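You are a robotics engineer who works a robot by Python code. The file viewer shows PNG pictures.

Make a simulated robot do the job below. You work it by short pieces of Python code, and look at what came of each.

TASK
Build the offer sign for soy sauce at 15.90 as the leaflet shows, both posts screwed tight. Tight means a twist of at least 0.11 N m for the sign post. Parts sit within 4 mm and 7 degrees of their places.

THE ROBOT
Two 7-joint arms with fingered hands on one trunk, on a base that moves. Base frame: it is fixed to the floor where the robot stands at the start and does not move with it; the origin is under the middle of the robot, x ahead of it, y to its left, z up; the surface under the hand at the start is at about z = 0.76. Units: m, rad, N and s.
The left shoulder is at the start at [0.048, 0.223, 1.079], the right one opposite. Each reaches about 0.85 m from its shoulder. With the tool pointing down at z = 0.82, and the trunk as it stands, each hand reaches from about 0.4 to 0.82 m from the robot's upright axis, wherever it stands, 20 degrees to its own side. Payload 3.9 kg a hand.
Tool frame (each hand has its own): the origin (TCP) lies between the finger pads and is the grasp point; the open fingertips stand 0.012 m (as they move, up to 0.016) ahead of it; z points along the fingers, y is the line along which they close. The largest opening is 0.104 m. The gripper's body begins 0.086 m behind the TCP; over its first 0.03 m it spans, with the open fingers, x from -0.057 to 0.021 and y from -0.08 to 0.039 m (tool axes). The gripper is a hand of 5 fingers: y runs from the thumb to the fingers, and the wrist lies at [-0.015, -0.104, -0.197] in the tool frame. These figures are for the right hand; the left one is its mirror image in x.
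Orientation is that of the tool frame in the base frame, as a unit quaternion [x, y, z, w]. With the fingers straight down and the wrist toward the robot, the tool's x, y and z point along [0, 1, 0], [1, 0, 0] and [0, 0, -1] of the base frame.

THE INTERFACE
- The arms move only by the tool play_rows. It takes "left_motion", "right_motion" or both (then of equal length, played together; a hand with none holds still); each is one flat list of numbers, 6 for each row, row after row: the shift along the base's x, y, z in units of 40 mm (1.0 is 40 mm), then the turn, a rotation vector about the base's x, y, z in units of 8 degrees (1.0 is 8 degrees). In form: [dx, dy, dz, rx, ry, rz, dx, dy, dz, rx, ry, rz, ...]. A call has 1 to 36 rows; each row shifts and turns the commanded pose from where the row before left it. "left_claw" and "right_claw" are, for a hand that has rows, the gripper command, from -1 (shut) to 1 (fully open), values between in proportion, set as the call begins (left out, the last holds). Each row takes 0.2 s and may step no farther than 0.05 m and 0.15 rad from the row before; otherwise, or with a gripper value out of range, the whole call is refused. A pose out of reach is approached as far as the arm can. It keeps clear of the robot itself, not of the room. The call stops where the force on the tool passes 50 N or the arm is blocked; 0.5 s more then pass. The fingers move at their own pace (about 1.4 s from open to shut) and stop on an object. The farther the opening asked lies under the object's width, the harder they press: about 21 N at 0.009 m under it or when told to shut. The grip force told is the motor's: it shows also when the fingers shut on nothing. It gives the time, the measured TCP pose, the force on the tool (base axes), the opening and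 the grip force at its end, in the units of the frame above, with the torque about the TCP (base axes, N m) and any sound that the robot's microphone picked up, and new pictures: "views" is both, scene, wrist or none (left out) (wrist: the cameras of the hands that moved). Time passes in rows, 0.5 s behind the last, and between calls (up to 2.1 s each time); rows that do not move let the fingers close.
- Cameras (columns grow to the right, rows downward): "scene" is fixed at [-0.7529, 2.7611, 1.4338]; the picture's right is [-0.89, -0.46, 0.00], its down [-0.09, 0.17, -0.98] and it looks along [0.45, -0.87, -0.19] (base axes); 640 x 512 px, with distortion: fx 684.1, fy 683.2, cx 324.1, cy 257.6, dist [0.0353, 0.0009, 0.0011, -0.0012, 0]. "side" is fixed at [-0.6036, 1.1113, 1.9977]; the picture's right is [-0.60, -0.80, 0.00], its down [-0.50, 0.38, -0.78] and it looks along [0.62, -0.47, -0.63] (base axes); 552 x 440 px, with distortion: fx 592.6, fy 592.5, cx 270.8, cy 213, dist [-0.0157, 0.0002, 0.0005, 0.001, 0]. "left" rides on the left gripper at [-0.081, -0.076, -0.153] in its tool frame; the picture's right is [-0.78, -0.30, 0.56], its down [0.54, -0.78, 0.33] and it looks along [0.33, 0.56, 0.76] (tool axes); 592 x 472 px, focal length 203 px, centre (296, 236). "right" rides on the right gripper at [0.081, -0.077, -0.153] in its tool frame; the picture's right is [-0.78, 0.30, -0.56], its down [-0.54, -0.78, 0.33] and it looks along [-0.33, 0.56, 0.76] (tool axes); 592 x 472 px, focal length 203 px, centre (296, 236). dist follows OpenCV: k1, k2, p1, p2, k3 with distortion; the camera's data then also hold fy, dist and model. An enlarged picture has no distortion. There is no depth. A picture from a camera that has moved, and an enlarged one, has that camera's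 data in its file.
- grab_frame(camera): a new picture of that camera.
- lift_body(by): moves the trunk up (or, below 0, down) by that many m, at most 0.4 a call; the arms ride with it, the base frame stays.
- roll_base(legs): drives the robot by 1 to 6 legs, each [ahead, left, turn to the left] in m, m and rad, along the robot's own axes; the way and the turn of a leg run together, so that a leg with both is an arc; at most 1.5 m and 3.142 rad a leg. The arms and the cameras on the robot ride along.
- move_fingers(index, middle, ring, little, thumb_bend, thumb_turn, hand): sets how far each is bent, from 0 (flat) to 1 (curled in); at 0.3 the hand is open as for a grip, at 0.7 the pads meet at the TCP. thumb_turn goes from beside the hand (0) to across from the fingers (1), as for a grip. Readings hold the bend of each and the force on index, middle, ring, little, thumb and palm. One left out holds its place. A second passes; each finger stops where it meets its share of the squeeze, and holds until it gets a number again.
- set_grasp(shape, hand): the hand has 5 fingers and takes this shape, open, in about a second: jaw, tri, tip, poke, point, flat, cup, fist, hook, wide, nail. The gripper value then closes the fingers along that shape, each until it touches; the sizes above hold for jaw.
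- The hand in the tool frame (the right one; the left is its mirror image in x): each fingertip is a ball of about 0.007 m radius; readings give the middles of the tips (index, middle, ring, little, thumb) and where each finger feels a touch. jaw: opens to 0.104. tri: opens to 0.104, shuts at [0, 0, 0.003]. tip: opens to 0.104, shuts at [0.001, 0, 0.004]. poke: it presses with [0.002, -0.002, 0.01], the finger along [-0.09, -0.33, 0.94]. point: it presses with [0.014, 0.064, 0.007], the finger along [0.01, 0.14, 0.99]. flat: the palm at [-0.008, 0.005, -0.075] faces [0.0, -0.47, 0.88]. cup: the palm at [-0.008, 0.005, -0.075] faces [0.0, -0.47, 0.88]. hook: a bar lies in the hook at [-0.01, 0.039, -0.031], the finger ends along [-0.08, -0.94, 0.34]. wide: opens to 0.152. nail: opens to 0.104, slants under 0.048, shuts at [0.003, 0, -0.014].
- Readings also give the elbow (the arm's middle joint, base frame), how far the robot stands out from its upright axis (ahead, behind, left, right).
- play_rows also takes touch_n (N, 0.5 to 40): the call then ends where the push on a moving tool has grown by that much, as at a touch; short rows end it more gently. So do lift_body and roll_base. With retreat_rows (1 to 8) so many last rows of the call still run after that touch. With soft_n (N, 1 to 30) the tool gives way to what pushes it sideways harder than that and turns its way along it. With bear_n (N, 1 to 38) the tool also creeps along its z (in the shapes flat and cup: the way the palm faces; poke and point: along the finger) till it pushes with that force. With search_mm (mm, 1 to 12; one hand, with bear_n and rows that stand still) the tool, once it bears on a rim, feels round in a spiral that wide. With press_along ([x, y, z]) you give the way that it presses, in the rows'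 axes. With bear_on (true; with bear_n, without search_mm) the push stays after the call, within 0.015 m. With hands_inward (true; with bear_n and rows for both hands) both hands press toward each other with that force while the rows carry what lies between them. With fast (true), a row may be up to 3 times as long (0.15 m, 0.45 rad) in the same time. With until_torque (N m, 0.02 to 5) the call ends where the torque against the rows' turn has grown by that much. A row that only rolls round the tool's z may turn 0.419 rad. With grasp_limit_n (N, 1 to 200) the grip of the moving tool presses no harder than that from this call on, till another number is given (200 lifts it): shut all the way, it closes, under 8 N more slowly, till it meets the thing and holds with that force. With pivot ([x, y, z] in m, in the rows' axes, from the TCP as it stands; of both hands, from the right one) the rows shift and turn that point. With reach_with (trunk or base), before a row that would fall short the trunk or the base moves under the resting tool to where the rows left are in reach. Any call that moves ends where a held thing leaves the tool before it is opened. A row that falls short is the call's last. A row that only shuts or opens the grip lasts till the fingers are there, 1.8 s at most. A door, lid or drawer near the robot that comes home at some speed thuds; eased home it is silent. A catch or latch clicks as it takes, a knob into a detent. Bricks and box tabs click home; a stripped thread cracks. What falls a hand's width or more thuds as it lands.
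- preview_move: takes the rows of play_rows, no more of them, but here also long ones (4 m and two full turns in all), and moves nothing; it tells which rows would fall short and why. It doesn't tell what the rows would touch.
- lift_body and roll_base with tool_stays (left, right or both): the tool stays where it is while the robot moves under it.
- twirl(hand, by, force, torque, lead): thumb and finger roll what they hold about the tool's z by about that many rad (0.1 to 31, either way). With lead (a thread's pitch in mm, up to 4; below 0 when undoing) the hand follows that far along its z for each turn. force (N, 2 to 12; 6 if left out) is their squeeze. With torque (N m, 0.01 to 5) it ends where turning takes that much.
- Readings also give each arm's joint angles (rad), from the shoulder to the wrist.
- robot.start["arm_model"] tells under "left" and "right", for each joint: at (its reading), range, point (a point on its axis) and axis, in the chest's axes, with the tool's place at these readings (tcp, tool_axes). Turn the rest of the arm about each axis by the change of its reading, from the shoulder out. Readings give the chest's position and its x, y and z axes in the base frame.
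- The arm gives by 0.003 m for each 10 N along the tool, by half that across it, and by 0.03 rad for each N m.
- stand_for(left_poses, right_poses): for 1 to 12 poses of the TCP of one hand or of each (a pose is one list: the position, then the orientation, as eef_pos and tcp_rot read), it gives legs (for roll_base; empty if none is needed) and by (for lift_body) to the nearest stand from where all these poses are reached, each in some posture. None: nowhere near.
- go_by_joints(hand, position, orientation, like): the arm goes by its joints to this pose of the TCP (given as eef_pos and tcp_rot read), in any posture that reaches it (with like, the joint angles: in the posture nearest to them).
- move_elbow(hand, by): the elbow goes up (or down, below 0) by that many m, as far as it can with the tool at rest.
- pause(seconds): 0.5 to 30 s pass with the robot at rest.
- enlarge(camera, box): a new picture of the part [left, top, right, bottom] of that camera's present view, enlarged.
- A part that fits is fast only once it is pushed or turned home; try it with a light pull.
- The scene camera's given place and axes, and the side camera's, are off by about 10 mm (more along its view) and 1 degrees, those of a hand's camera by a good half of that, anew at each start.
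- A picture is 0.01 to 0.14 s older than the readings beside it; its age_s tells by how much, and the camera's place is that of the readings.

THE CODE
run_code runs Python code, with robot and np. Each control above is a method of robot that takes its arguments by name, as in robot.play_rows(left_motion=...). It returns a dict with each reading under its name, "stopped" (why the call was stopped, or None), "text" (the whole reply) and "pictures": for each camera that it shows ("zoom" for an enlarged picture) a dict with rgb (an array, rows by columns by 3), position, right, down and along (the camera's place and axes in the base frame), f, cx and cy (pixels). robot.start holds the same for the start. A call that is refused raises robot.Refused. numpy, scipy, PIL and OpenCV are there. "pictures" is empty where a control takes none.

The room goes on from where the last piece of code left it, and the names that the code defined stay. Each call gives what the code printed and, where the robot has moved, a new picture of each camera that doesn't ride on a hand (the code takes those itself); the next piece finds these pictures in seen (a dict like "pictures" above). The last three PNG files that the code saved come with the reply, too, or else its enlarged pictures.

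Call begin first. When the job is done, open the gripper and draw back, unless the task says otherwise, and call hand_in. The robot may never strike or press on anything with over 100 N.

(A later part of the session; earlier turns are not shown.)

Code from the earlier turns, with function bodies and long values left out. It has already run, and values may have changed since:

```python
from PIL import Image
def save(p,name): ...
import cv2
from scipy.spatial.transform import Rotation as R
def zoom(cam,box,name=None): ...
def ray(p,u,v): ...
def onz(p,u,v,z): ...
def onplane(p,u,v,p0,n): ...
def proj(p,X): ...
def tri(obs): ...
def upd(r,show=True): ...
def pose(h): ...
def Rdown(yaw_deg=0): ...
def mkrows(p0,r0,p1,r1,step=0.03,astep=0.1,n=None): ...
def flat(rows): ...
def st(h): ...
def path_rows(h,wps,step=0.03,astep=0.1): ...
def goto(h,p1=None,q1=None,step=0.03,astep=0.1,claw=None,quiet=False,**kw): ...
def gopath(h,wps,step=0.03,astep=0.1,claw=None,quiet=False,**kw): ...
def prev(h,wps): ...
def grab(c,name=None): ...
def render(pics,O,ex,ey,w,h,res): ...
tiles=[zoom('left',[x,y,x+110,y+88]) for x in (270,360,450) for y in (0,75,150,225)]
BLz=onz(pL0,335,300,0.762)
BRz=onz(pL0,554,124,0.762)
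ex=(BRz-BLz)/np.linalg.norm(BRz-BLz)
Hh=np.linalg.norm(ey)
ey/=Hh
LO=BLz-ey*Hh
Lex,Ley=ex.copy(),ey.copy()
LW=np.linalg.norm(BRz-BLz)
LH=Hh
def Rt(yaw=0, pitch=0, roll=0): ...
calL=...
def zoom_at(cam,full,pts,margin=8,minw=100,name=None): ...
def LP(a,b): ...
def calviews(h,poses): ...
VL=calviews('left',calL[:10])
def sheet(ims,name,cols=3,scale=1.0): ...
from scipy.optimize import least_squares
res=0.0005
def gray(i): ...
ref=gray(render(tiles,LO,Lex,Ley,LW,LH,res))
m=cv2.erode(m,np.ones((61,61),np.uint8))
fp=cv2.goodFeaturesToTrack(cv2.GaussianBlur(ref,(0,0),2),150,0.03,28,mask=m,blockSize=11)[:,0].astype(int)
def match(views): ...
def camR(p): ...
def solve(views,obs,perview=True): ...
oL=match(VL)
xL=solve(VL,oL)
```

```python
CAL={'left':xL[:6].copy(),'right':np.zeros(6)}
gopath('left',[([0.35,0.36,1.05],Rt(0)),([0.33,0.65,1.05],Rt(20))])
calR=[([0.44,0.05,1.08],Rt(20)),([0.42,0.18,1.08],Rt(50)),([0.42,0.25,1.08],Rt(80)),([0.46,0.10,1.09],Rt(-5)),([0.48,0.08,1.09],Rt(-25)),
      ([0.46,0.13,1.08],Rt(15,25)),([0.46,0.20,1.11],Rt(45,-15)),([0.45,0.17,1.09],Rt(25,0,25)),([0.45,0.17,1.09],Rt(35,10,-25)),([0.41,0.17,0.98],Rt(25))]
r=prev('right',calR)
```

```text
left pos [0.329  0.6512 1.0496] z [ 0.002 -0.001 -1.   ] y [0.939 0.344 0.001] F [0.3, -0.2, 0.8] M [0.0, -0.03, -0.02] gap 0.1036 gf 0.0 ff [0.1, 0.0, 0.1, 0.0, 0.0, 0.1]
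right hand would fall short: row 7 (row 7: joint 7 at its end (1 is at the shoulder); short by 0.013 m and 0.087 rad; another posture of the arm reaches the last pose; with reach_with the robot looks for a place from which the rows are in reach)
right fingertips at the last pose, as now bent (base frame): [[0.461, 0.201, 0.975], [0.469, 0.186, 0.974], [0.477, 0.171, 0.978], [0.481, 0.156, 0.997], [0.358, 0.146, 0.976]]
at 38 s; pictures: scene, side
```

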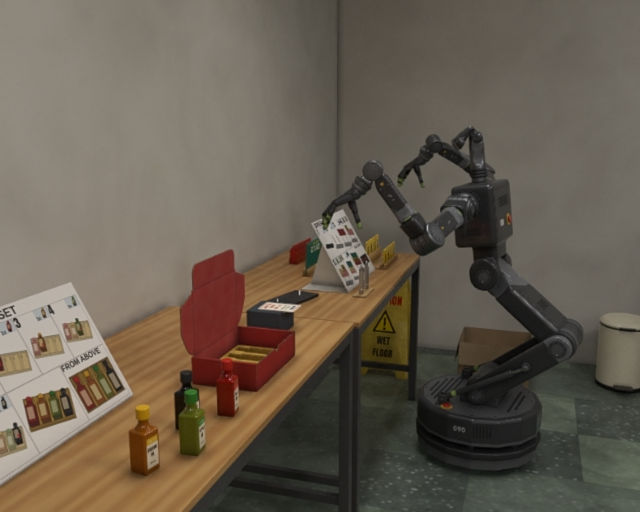

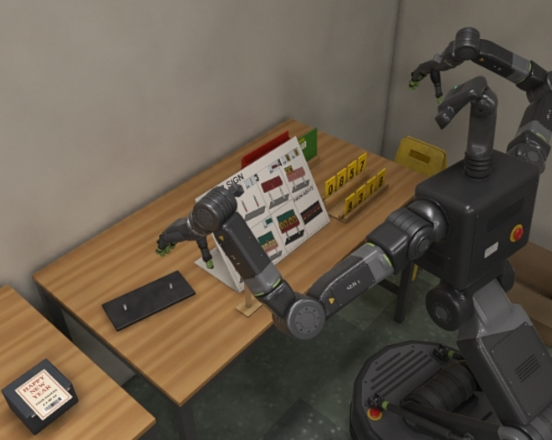

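```python
calR[2]=([0.42,0.25,1.08],Rt(62))
r=prev('right',calR)
if 'every row' in r['text']:
    VR=calviews('right',calR)
    oR=match(VR); xR=solve(VR,oR); print(xR[6:17])
    sheet([v['full']['rgb'] for v in VR],'a.png',4,0.7)
```

```text
every row is in reach
right fingertips at the last pose, as now bent (base frame): [[0.461, 0.201, 0.975], [0.469, 0.186, 0.974], [0.476, 0.171, 0.978], [0.481, 0.156, 0.997], [0.358, 0.146, 0.976]]
1 [ 0.0023  0.0008 -0.0003] [422.4, 473.4]
2 [-0.001   0.0003  0.0007] [551.0, 583.8]
3 [-0.0013  0.0001 -0.0022] [610.4, 595.3]
4 [ 0.0015  0.0009 -0.0004] [330.4, 518.3]
5 [-0.001   0.0013  0.0015] [472.3]
6 [-0.0005 -0.001  -0.0001] [340.7, 435.7]
7 [ 0.0016 -0.0008 -0.0007] [499.0, 665.8]
8 [-0.0018 -0.0003 -0.0007] [551.6, 551.6]
9 [-0.0001 -0.0007 -0.0003] [389.2, 509.5]
10 [ 0.0014  0.0011 -0.0007] [387.9, 445.9]
n 1442 [173 150 114 152  71 174 146 158 151 153] median err mrad 0.336281410651364 rot deg [-0.4329 -0.0503 -0.1783] t mm [ 0.4801  3.7848 -5.5841] sd [0.0711 0.074  0.0898] [0.531  0.4831 0.6355]
[[ 0.05  0.4   0.57 -0.89 -0.   -0.22]
 [-0.06 -1.79 -1.3   0.3  -0.22  0.1 ]
 [-0.66  0.46 -1.08 -0.04 -0.14  0.21]
 [ 0.87  0.21 -0.22 -0.11  0.09 -0.2 ]
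 [-0.45  0.26  0.26 -0.03 -0.08 -0.11]
 [-0.05  0.05  0.11  0.02 -0.04 -0.11]
 [ 0.03  2.38  0.46 -0.5   0.72 -0.05]
 [ 0.01 -0.89 -0.72  0.52  0.03  0.52]
 [ 0.26 -0.68  0.3  -0.05 -0.06  0.46]
 [ 0.07 -0.    0.65  0.64  0.1  -0.24]]
[ 0.0011 -0.0187 -0.0049  0.0045  0.0052 -0.0189  0.0079 -0.0093 -0.0121 -0.0059 -0.003 ]
at 64 s; pictures: scene, side, a.png
```

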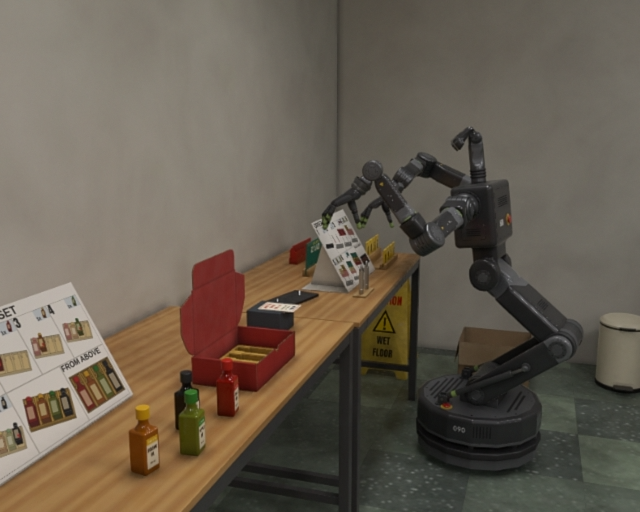

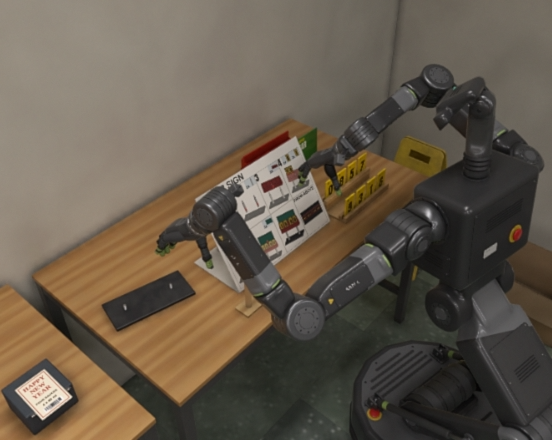

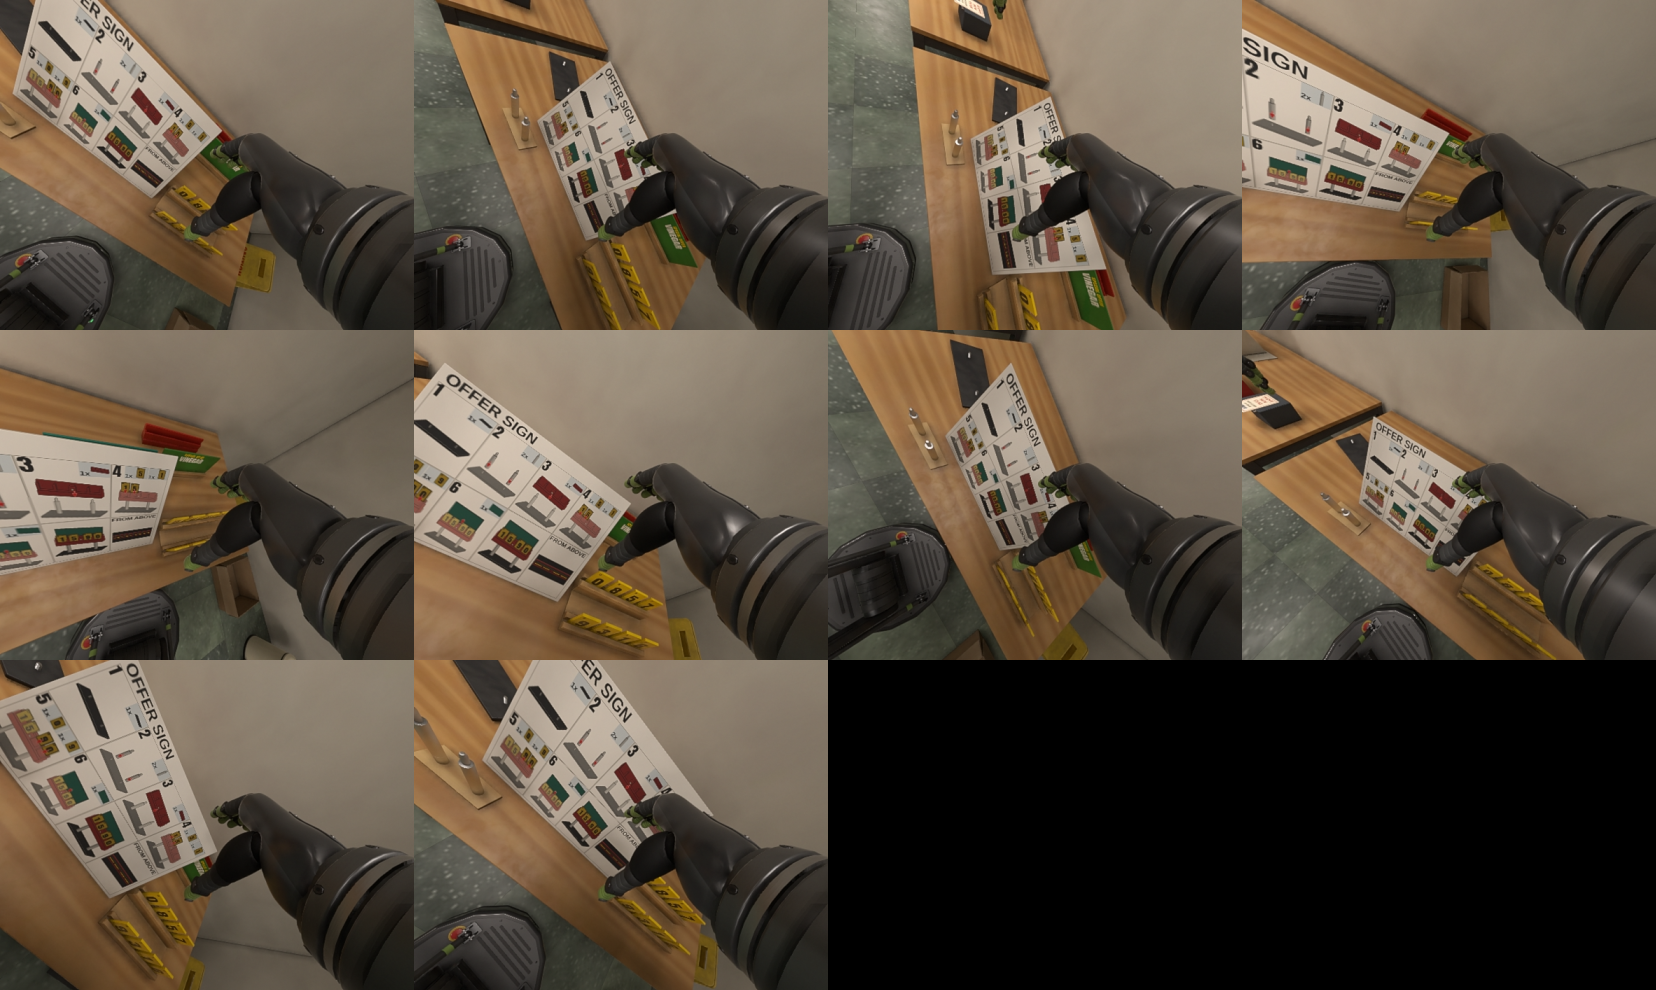

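```python
def solve2(sets,usef=True,sp=0.0005,sr=0.0015,verbose=True):
    Ln=np.cross(Lex,Ley); uv=fp*res; pre=[]; off=11+9*len(sets)
    for views,obs in sets:
        pre.append((np.array([o[0] for o in obs]),np.array([o[1] for o in obs]),np.array([o[2] for o in obs]),np.array([camR(v['full']) for v in views]),np.array([v['full']['position'] for v in views]),off,len(views))); off+=6*len(views)
    def f(x):
        u,v_=uv[:,0]-0.2,uv[:,1]-0.15; h=x[:11]
        a=uv[:,0]+h[0]+h[1]*u+h[2]*v_+h[6]*u*u+h[7]*u*v_; b=uv[:,1]+h[3]+h[4]*u+h[5]*v_+h[6]*u*v_+h[7]*v_*v_; c=h[8]+h[9]*u+h[10]*v_
        X=LO+a[:,None]*Lex+b[:,None]*Ley+c[:,None]*Ln
        out=[];pri=[]
        for j,(vi,k,D,Rc,Pc,o,n) in enumerate(pre):
            y=x[11+9*j:20+9*j]; dR=R.from_rotvec(y[:3]).as_matrix()
            pv=x[o:o+6*n].reshape(n,6)
            Rv=R.from_rotvec(pv[:,:3]).as_matrix()@Rc@dR; Pv=Pc+Rc@y[3:6]+pv[:,3:]
            d=np.einsum('nji,nj->ni',Rv[vi],X[k]-Pv[vi])
            d=np.stack([d[:,0]*(1+y[6])+y[7]*d[:,2],d[:,1]*(1+y[6])+y[8]*d[:,2],d[:,2]],1)
            d/=np.linalg.norm(d,axis=1)[:,None]
            out.append(((d-D)/0.0005).ravel()); pri+=[(pv[:,:3]/sr).ravel(),(pv[:,3:]/sp).ravel(),y[6:9]/(0.05 if usef else 1e-6)]
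        return np.concatenate(out+pri)
    s=least_squares(f,np.zeros(off),loss='soft_l1',x_scale=0.001)
    sd=np.sqrt(np.diag(np.linalg.inv(s.jac.T@s.jac)))
    print('cost',s.cost,'plane',s.x[:11])
    for j,(vi,k,D,Rc,Pc,o,n) in enumerate(pre):
        y=s.x[11+9*j:20+9*j]
        print('rot',np.degrees(y[:3]),'t',y[3:6]*1000,'f,c',y[6:],'sd t',sd[14+9*j:17+9*j]*1000)
        if verbose: print((s.x[o:o+6*n].reshape(n,6)*1000).round(2))
    return s.x
xa=solve2([(VL,oL),(VR,oR)],False)
xb=solve2([(VL,oL),(VR,oR)],True,verbose=False)
```

```text
cost 26347.27342768964 plane [ 0.0012 -0.0184 -0.0057  0.0047  0.005  -0.0193  0.0009 -0.0075 -0.0123 -0.0064 -0.0026]
rot [0.1833 0.0739 0.4369] t [ 6.666   6.3758 -3.0031] f,c [ 0. -0. -0.] sd t [0.4407 0.3937 0.5671]
[[-0.8   0.73  0.6  -0.16  0.34  0.07]
 [ 0.26 -0.89 -0.2   0.13 -0.36 -0.2 ]
 [-0.03 -0.48  0.49  0.2   0.97  0.33]
 [ 0.74  0.52 -0.35  0.28  0.41 -0.4 ]
 [-0.34  0.4   0.57  0.55 -0.19 -0.05]
 [ 0.4  -1.21 -0.75  0.06  0.02  0.42]
 [-0.67  1.19 -2.15 -0.28 -0.32 -1.34]
 [-0.23  1.24 -0.62 -1.61 -0.23  0.01]
 [-2.34 -0.27  0.54 -0.4  -0.08 -0.07]
 [ 0.84 -1.61  0.37  0.5   0.92  1.31]]
rot [-0.3556 -0.107  -0.1427] t [ 0.6016  4.6122 -5.3588] f,c [-0. -0. -0.] sd t [0.5108 0.3925 0.5211]
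[[ 0.17 -0.26  0.91 -0.99 -0.01 -0.61]
 [ 0.1  -1.76 -0.84  0.38 -0.28  0.08]
 [-0.59  0.27 -0.95 -0.25 -0.15  0.47]
 [ 1.08  0.26 -0.39 -0.08 -0.02 -0.32]
 [-0.31  0.93 -0.06  0.18 -0.22 -0.15]
 [ 0.46  0.3   0.3   0.04 -0.22 -0.04]
 [-0.53  1.24  0.27 -1.    1.05 -0.14]
 [-0.6  -0.68 -0.52  0.61  0.06  0.74]
 [ 1.04 -1.51  0.77 -0.35 -0.26  0.24]
 [ 0.08  0.51  1.58  0.88  0.08 -0.13]]
cost 26339.5378238175 plane [ 0.0011 -0.0178 -0.0055  0.005   0.0049 -0.0186  0.0029 -0.0068 -0.0119 -0.0058 -0.0027]
rot [0.2143 0.0667 0.4226] t [ 6.4225  6.2873 -2.6681] f,c [-0.0006 -0.001  -0.0011] sd t [0.4511 0.4387 0.6677]
rot [-0.3507 -0.1376 -0.1651] t [ 0.277   4.4767 -4.7464] f,c [-0.0012 -0.0012 -0.0004] sd t [0.5357 0.4334 0.6835]
at 64 s; pictures: none, as the robot has not moved
```

```python
def clean(obs):
    out=[]
    for vi in sorted(set(o[0] for o in obs)):
        oo=[o for o in obs if o[0]==vi]
        a=np.array([fp[o[1]] for o in oo],np.float32); b=np.array([o[2][:2]/o[2][2]*1000 for o in oo],np.float32)
        Hm,mk=cv2.findHomography(b,a,cv2.RANSAC,0.8)
        out+=[o for o,m_ in zip(oo,mk.ravel()) if m_]
    print(len(obs),len(out)); return out
oLc,oRc=clean(oL),clean(oR)
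xa=solve2([(VL,oLc),(VR,oRc)],False)
xb=solve2([(VL,oLc),(VR,oRc)],True,verbose=False)
_=solve2([(VL,oLc)],False,verbose=False);_=solve2([(VR,oRc)],False,verbose=False)
```

```text
1322 1191
1442 1240
cost 488.0548427982031 plane [ 0.0011 -0.0175 -0.0057  0.0048  0.0049 -0.0185  0.0004 -0.0081 -0.0122 -0.0063 -0.003 ]
rot [0.179  0.0721 0.4258] t [ 6.5096  6.3352 -3.359 ] f,c [ 0. -0. -0.] sd t [0.431  0.3899 0.5778]
[[-0.65  0.89  0.75 -0.22  0.33  0.03]
 [ 0.01 -0.66 -0.35  0.11 -0.25 -0.22]
 [-0.18 -0.27  0.33  0.19  0.99  0.29]
 [ 0.83  0.37 -0.56  0.18  0.52 -0.45]
 [-0.02  0.12  1.04  0.42 -0.17  0.19]
 [ 0.98 -1.05 -0.4   0.14 -0.12  0.39]
 [-0.88  1.96 -2.37 -0.07 -0.2  -1.33]
 [-0.25  1.14 -0.82 -1.67 -0.24 -0.01]
 [-1.81 -0.65  1.   -0.49 -0.19 -0.27]
 [ 0.8  -0.79  0.2   0.63  0.96  1.26]]
rot [-0.3528 -0.1264 -0.1408] t [ 0.8918  4.6039 -5.5825] f,c [ 0. -0. -0.] sd t [0.5218 0.3922 0.5188]
[[ 0.04 -0.18  0.93 -1.02 -0.06 -0.61]
 [-0.23 -1.01 -1.06  0.58 -0.09  0.16]
 [-0.29  0.4  -0.83 -0.33 -0.26  0.51]
 [ 1.48 -0.13 -0.32 -0.22 -0.19 -0.38]
 [-0.49  0.87 -0.09  0.18 -0.19 -0.09]
 [ 0.38  0.32  0.22  0.06 -0.16 -0.03]
 [-0.44  1.33  0.15 -1.03  1.01 -0.1 ]
 [-0.52 -1.   -0.46  0.38  0.03  0.85]
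 [ 0.99 -1.13  0.81 -0.16 -0.28  0.18]
 [-0.25  0.48  1.37  0.72  0.24 -0.19]]
cost 481.613852319224 plane [ 0.0011 -0.0173 -0.0054  0.0049  0.0047 -0.0181  0.0018 -0.0075 -0.012  -0.0059 -0.003 ]
rot [0.2063 0.0648 0.4062] t [ 6.2541  6.2956 -3.1443] f,c [-0.0003 -0.001  -0.001 ] sd t [0.4419 0.4305 0.6741]
rot [-0.355  -0.1547 -0.1679] t [ 0.6058  4.3708 -5.357 ] f,c [-0.0001 -0.001  -0.0004] sd t [0.5461 0.431  0.6805]
cost 194.18520194057945 plane [ 0.0025 -0.0067 -0.0052  0.0055  0.0049 -0.0075  0.002  -0.0042 -0.0099 -0.0054 -0.002 ]
rot [0.1783 0.0645 0.3913] t [ 6.5624  5.2904 -5.0504] f,c [ 0. -0. -0.] sd t [0.5669 0.7139 0.9018]
cost 285.9492126501954 plane [ 0.0011 -0.0182 -0.006   0.0046  0.0057 -0.0189  0.0041 -0.0097 -0.012  -0.0065 -0.0035]
rot [-0.4103 -0.1065 -0.1131] t [ 0.7952  4.1295 -5.3845] f,c [ 0. -0. -0.] sd t [0.6219 0.5991 0.7901]
at 64 s; pictures: none, as the robot has not moved
```

```python
CAL={'left':xa[11:17].copy(),'right':xa[20:26].copy()}
def fixp(p,full,cam):
    if cam not in CAL: return p
    Rf=camR(full); dR=R.from_rotvec(CAL[cam][:3]).as_matrix()
    W=Rf@dR@Rf.T
    q=dict(p); M=W@camR(p)
    q['right'],q['down'],q['along']=M[:,0],M[:,1],M[:,2]
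    q['position']=np.array(p['position'])+Rf@CAL[cam][3:6]
    return q
LAST={}
def look(cam,name=None):
    f=grab(cam,name); LAST[cam]=f
    q=fixp(f,f,cam); q['tool']=pose(cam) if cam in CAL else None
    return q
def lookat(cam,pts,minw=100,margin=8,name=None,fresh=True):
    if fresh: look(cam)
    f=LAST[cam]
    z=zoom_at(cam,fixp(f,f,cam),pts,margin,minw,name)
    q=fixp(z,f,cam); q['tool']=pose(cam) if cam in CAL else None
    return q
gopath('right',[([0.42,0.1,1.08],Rt(20)),([0.42,-0.25,1.08],Rt(0))])
basepts=[[0.575,0.82,0.77],[0.567,0.58,0.77],[0.46,0.58,0.77],[0.468,0.82,0.77]]
wp=[([0.40,0.78,0.95],Rt(10))]
r=prev('left',wp)
goto('left',*wp[0])
B1f=look('left','a.png'); B1=lookat('left',basepts,name='b.png',fresh=False)
```

```text
right pos [ 0.4181 -0.2503  1.0812] z [ 0.004  0.001 -1.   ] y [ 1.    -0.003  0.004] F [0.2, -0.1, 0.0] M [-0.03, 0.0, 0.02] gap 0.1038 gf 0.0 ff [0.0, 0.0, 0.0, 0.0, 0.0, 0.0]
every row is in reach
left fingertips at the last pose, as now bent (base frame): [[0.46, 0.784, 0.95], [0.458, 0.8, 0.949], [0.456, 0.817, 0.953], [0.451, 0.832, 0.972], [0.344, 0.769, 0.952]]
left pos [0.4024 0.777  0.9517] z [-0.007  0.001 -1.   ] y [ 0.985  0.173 -0.007] F [-0.1, 0.4, -0.1] M [0.01, 0.06, 0.01] gap 0.1036 gf 0.1 ff [0.1, 0.0, 0.0, 0.0, 0.1, 0.0]
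at 70 s; pictures: scene, side, a.png, b.png
```

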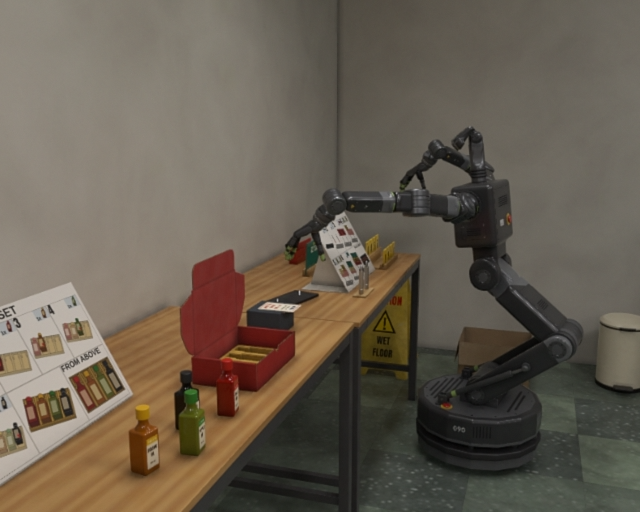

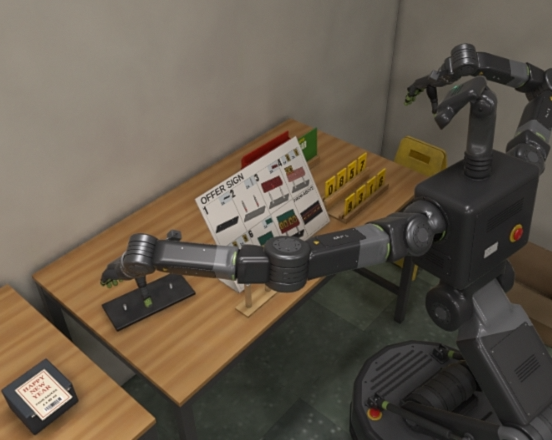

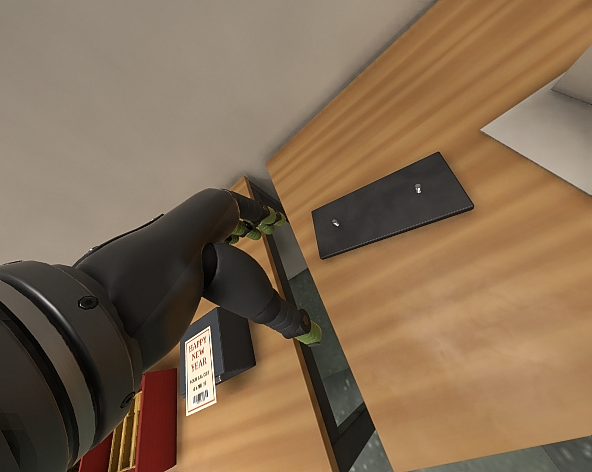

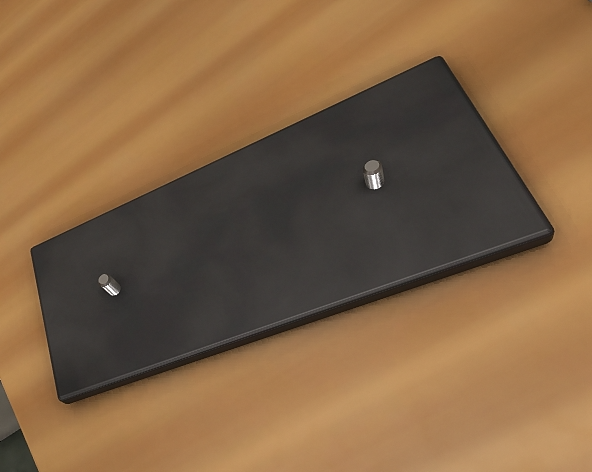

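```python
goto('left',[0.42,0.33,1.08],Rt(0))
r=upd(robot.roll_base(legs=[[-0.11,0.56,0.0]]))
print(r['text'])
```

```text
left pos [0.4204 0.3316 1.0821] z [ 0.004 -0.004 -1.   ] y [1.    0.007 0.004] F [-0.2, -0.1, -0.5] M [-0.04, 0.01, 0.02] gap 0.1036 gf 0.1 ff [0.0, 0.0, 0.0, 0.1, 0.0, 0.1]
time_s: 77.6
left_eef_pos: [0.304, 0.9004, 1.0829]
left_tcp_rot: [0.702, 0.712, 0.0, 0.003]
left_contact_force: [-0.9, 0.3, 0.1]
left_moment: [0.03, 0.0, -0.01]
left_finger_gap: 0.1036
left_finger_force: 0.1
left_shape: jaw
left_bend: [0.3, 0.3, 0.3, 0.3, 0.3, 0.97]
left_finger forces: [0.0, 0.0, 0.0, 0.0, 0.1, 0.0]
left_fingertips: [[-0.0062, 0.0581, 0.003], [0.0106, 0.0597, 0.0042], [0.0274, 0.0599, 0.0003], [0.0428, 0.0566, -0.0184], [0.0, -0.0587, 0.0017]]
left_joint angles: [0.066, 1.967, 0.567, 2.07, 1.747, -1.265, 0.719]
left_elbow: [-0.0423, 1.0878, 1.2091]
right_eef_pos: [0.3114, 0.3177, 1.0803]
right_tcp_rot: [0.704, 0.71, 0.001, 0.0]
right_contact_force: [0.9, 0.0, 0.8]
right_moment: [-0.01, 0.06, -0.01]
right_finger_gap: 0.1038
right_finger_force: 0.2
right_shape: jaw
right_bend: [0.3, 0.3, 0.3, 0.3, 0.3, 0.97]
right_finger forces: [0.0, 0.0, 0.1, 0.0, 0.0, 0.0]
right_fingertips: [[0.0059, 0.0579, 0.0026], [-0.0115, 0.0588, 0.0037], [-0.0281, 0.0586, 0.0001], [-0.0434, 0.0577, -0.0183], [-0.0002, -0.0597, 0.0021]]
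right_joint angles: [2.334, 1.138, -1.538, 2.147, -1.573, 1.587, -2.131]
right_elbow: [0.0676, 0.0552, 1.1674]
trunk travel left (down, up): [-0.196, 0.195]
robot x, y, heading: [-0.1109, 0.5667, 0.015]
stands out: [0.496, 0.416, 0.598, 0.579]
chest position: [-0.1023, 0.5649, 1.0794]
chest axes: [[0.9905, 0.0103, -0.1369], [-0.0103, 0.9999, 0.0008], [0.1369, 0.0006, 0.9906]]
at 78 s; pictures: scene, side
```

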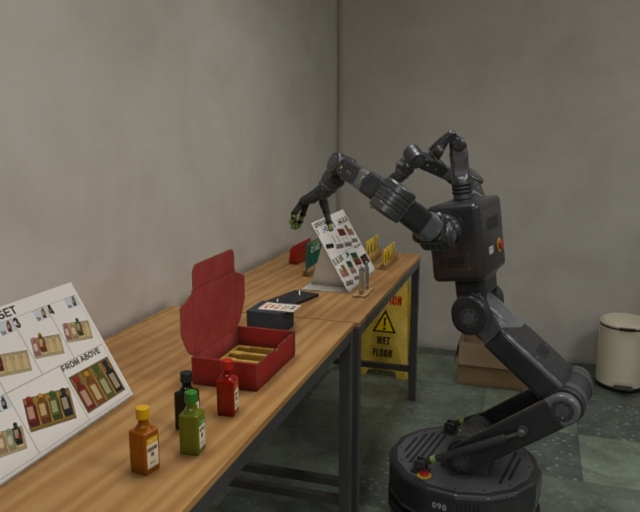

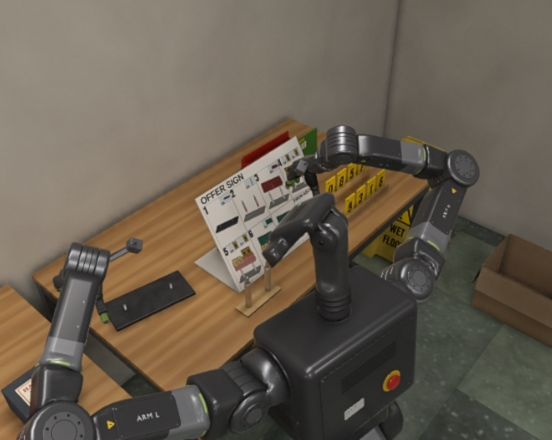

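```python
def leafX(x):
    Ln=np.cross(Lex,Ley); uv=fp*res
    u,v_=uv[:,0]-0.2,uv[:,1]-0.15; h=x[:11]
    a=uv[:,0]+h[0]+h[1]*u+h[2]*v_+h[6]*u*u+h[7]*u*v_; b=uv[:,1]+h[3]+h[4]*u+h[5]*v_+h[6]*u*v_+h[7]*v_*v_; c=h[8]+h[9]*u+h[10]*v_
    return LO+a[:,None]*Lex+b[:,None]*Ley+c[:,None]*Ln
LX=leafX(xa)
def odocheck(h):
    full=grab(h); zs=[]
    for a0 in (0,0.5):
        pts=[LP(a0,0.1),LP(a0+.5,0.1),LP(a0,1),LP(a0+.5,1)]
        uv=proj(full,LP(a0+.25,.55))
        if 0<uv[0]<592 and 0<uv[1]<472: zs.append(zoom_at(h,full,pts))
    v=dict(full=full,zs=zs); o=clean(match([v]))
    k=np.array([a[1] for a in o]);D=np.array([a[2] for a in o]); q=fixp(full,full,h); Rc=camR(q)
    def f(x):
        d=(LX[k]-q['position']-x[3:])@(R.from_rotvec(x[:3]).as_matrix()@Rc); d/=np.linalg.norm(d,axis=1)[:,None]
        return ((d-D)/0.0005).ravel()
    s=least_squares(f,np.zeros(6),loss='soft_l1',x_scale=0.001)
    print('true-reading: rot mrad',s.x[:3]*1000,'t mm',s.x[3:]*1000,'cost',s.cost); return s.x
odocheck('right')
postpts=[[0.33,0.49,0.76],[0.35,0.41,0.76],[0.33,0.49,0.88],[0.35,0.41,0.88]]
wp=[([0.28,0.36,0.97],Rt(15))]
r=prev('right',wp); goto('right',*wp[0])
P1f=look('right','a.png'); P1=lookat('right',postpts,margin=25,name='b.png',fresh=False)
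odocheck('right')
```

```text
138 121
true-reading: rot mrad [-0.4762  0.7699 -0.8226] t mm [ 0.574  -0.1455  0.0666] cost 23.200244629394323
every row is in reach
right fingertips at the last pose, as now bent (base frame): [[0.333, 0.383, 0.967], [0.338, 0.367, 0.966], [0.343, 0.35, 0.97], [0.345, 0.335, 0.989], [0.221, 0.347, 0.968]]
right pos [0.279  0.3621 0.9695] z [ 0.004  0.002 -1.   ] y [0.967 0.257 0.004] F [-0.3, -0.2, 0.2] M [-0.01, -0.02, 0.02] gap 0.1038 gf 0.1 ff [0.0, 0.0, 0.0, 0.1, 0.0, 0.0]
84 63
true-reading: rot mrad [-1.2829 -0.6407 -0.5884] t mm [0.8394 0.1754 0.4518] cost 17.907187206659938
at 80 s; pictures: scene, side, a.png, b.png
```

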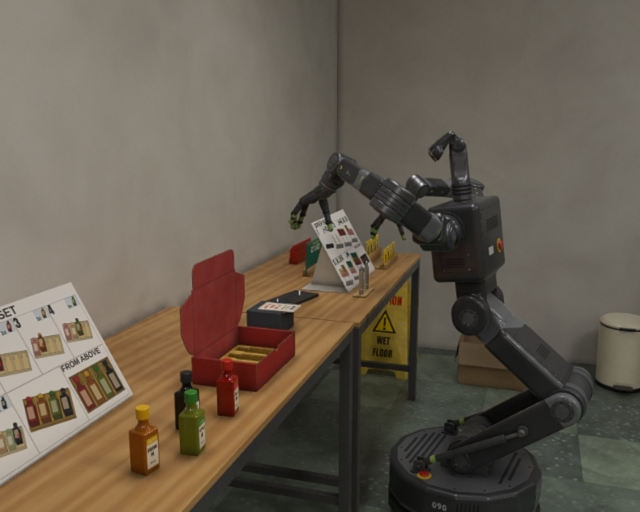

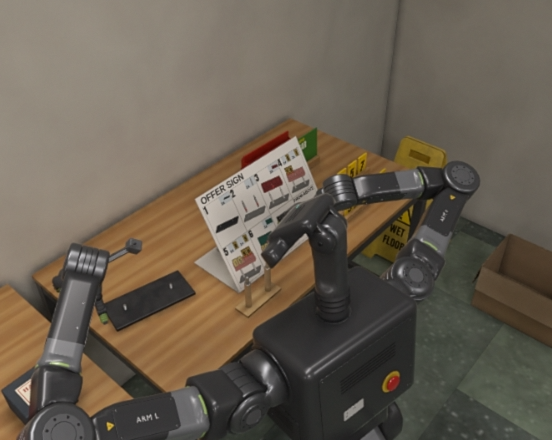

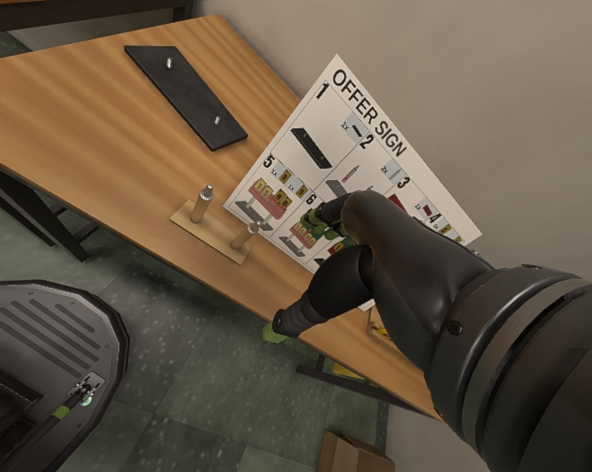

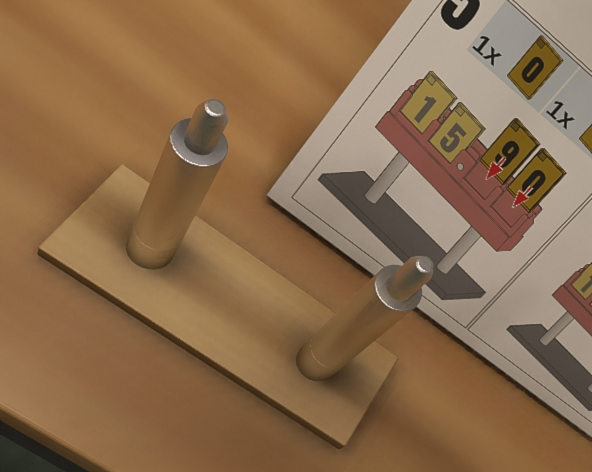

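```python
B2=lookat('right',basepts,name='a.png')
wp=[([0.28,0.68,0.97],Rt(-20))]
r=prev('left',wp); goto('left',*wp[0])
P2f=look('left'); P2=lookat('left',postpts,margin=15,name='b.png',fresh=False)
B3=lookat('left',basepts,name='c.png')
```

```text
every row is in reach
left fingertips at the last pose, as now bent (base frame): [[0.333, 0.656, 0.966], [0.339, 0.671, 0.966], [0.346, 0.687, 0.97], [0.348, 0.702, 0.989], [0.225, 0.701, 0.968]]
left pos [0.2805 0.6818 0.9689] z [-0.004 -0.001 -1.   ] y [ 0.94  -0.341 -0.004] F [-1.1, 0.5, -0.4] M [0.0, 0.01, -0.02] gap 0.1036 gf 0.0 ff [0.1, 0.0, 0.0, 0.1, 0.0, 0.1]
at 83 s; pictures: scene, side, a.png, b.png, c.png
```

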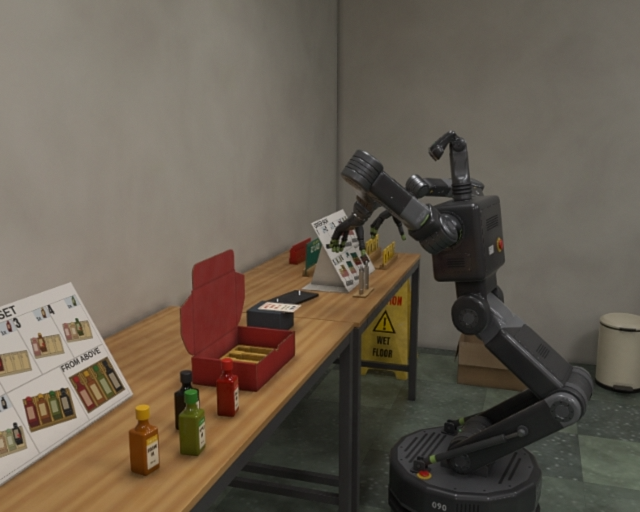

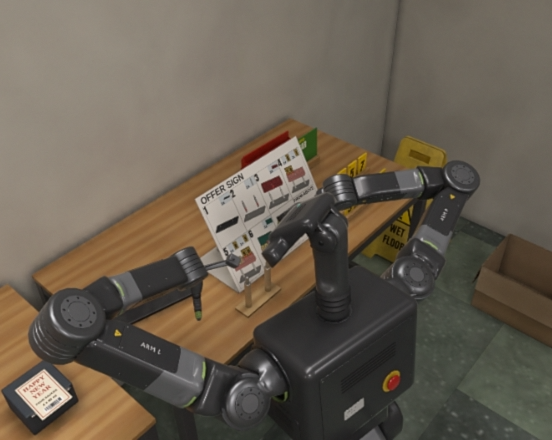

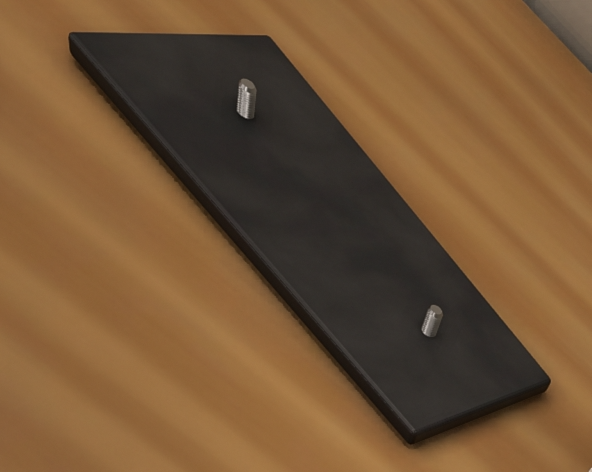

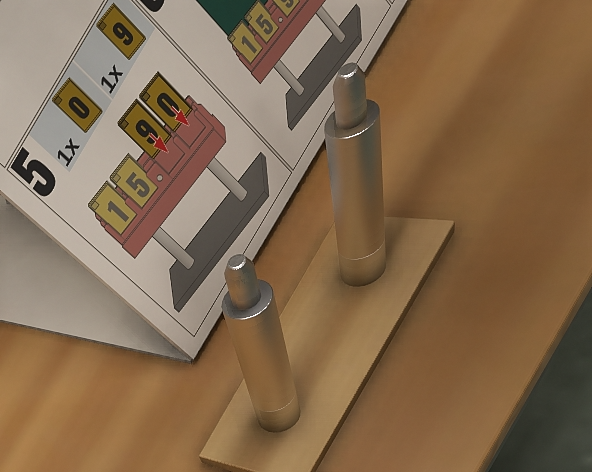

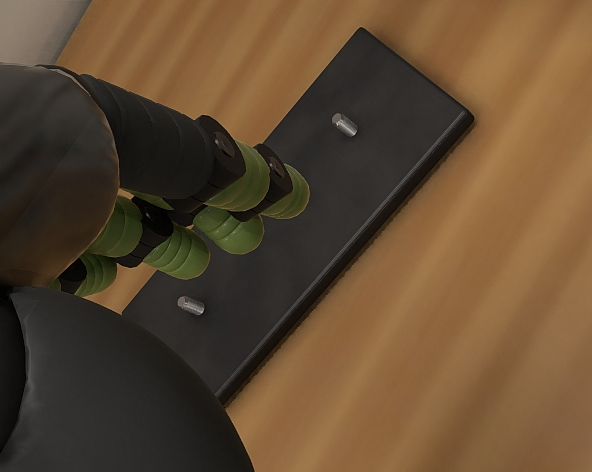

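```python
pa,e=tri([(P1,214,108),(P2,237,262)]);print('post A tip',pa,e)
pb,e=tri([(P1,424,264),(P2,348,70)]);print('post B tip',pb,e)
print('A shoulder',tri([(P1,198.5,143),(P2,248,300)]))
print('B shoulder',tri([(P1,398.5,288),(P2,352.5,120)]))
print('A foot',tri([(P1,150,247),(P2,279,413)]))
print('B foot',tri([(P1,318,360),(P2,363,269)]))
s1,e=tri([(B1,103.5,279),(B2,246,84),(B3,183.5,301.5)]);print('stud L top',s1,e)
s2,e=tri([(B1,372,167),(B2,435,310),(B3,338,119)]);print('stud R top',s2,e)
print('stud L foot',tri([(B1,114,290.5),(B2,247,113),(B3,198,309)]))
print('stud R foot',tri([(B1,375,182),(B2,429,331),(B3,351,131)]))
print('corner FR',tri([(B1,553,230),(B2,412,433),(B3,473,116)]))
print('corner BR',tri([(B1,441,56),(B2,549,379),(B3,362,27)]))
print('corner FL',tri([(B1,59,398),(B2,70,34)]))
print('corner BL',tri([(B1,31,249),(B2,270,37)]))
print('holder',tri([(P1,39,249),(P2,311,480)]),tri([(P1,123,165),(P2,200,457)]),tri([(P1,343,442),(P2,454,222)]))
print('leaflet foot',tri([(P1,268,199),(P2,192,360)]))
def circ(c,r,n=40,Rm=np.eye(3)):
    t=np.linspace(0,2*np.pi,n); return np.array(c)+r*(np.stack([np.cos(t),np.sin(t),0*t],1)@Rm.T)
def overlay(p,lines,sc=2,col=(0,255,255)):
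    im=cv2.resize(p['rgb'],None,fx=sc,fy=sc,interpolation=cv2.INTER_CUBIC)
    for L in lines:
        uv=(proj(p,np.array(L))+0.5)*sc-0.5
        cv2.polylines(im,[np.round(uv*16).astype(np.int32)],False,col,1,cv2.LINE_AA,4)
    return im
```

```text
post A tip [0.3291 0.492  0.8791] [0.46, 0.46]
post B tip [0.3447 0.4138 0.879 ] [0.53, 0.53]
A shoulder (array([0.3291, 0.4919, 0.8569]), [0.56, 0.56])
B shoulder (array([0.3448, 0.4135, 0.8564]), [0.72, 0.72])
A foot (array([0.3288, 0.4921, 0.7705]), [0.36, 0.36])
B foot (array([0.3451, 0.4137, 0.7681]), [0.68, 0.68])
stud L top [0.5275 0.7694 0.7874] [1.22, 0.83, 1.86]
stud R top [0.5189 0.6294 0.7872] [0.72, 0.74, 1.39]
stud L foot (array([0.5285, 0.7701, 0.7719]), [1.08, 0.73, 0.59])
stud R foot (array([0.5197, 0.6295, 0.772 ]), [0.31, 0.48, 0.72])
corner FR (array([0.4621, 0.5838, 0.7685]), [1.9, 1.87, 3.32])
corner BR (array([0.5682, 0.5774, 0.7717]), [1.0, 0.79, 1.64])
corner FL (array([0.4785, 0.8229, 0.7695]), [0.23, 0.23])
corner BL (array([0.5858, 0.8162, 0.7697]), [0.42, 0.42])
holder (array([0.2966, 0.5141, 0.7729]), [0.96, 0.96]) (array([0.3476, 0.5257, 0.7662]), [0.79, 0.79]) (array([0.3261, 0.3815, 0.768 ]), [0.76, 0.76])
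leaflet foot (array([0.389 , 0.4814, 0.7605]), [0.13, 0.13])
at 83 s; pictures: none, as the robot has not moved
```

```python
def postlines(x,y,zb,rb=0.009,L=0.09,rp=0.005,Lp=0.022):
    return [circ([x,y,zb],rb),circ([x,y,zb+L],rb),circ([x,y,zb+L],rp),circ([x,y,zb+L+Lp],rp*0.6)]
A=(0.3291,0.4919);Bp=(0.3448,0.4136)
Ls=postlines(*A,0.7665)+postlines(*Bp,0.7665)
sheet([overlay(P1,Ls,1.5),overlay(P2,Ls,1.5)],'a.png',2)
Ls=[circ([0.528,0.7697,z],0.004) for z in (0.772,0.788)]+[circ([0.5193,0.6295,z],0.004) for z in (0.772,0.788)]
sheet([overlay(p,Ls,1.5) for p in (B1,B2,B3)],'b.png',2)
```

```text
at 83 s; pictures: a.png, b.png
```

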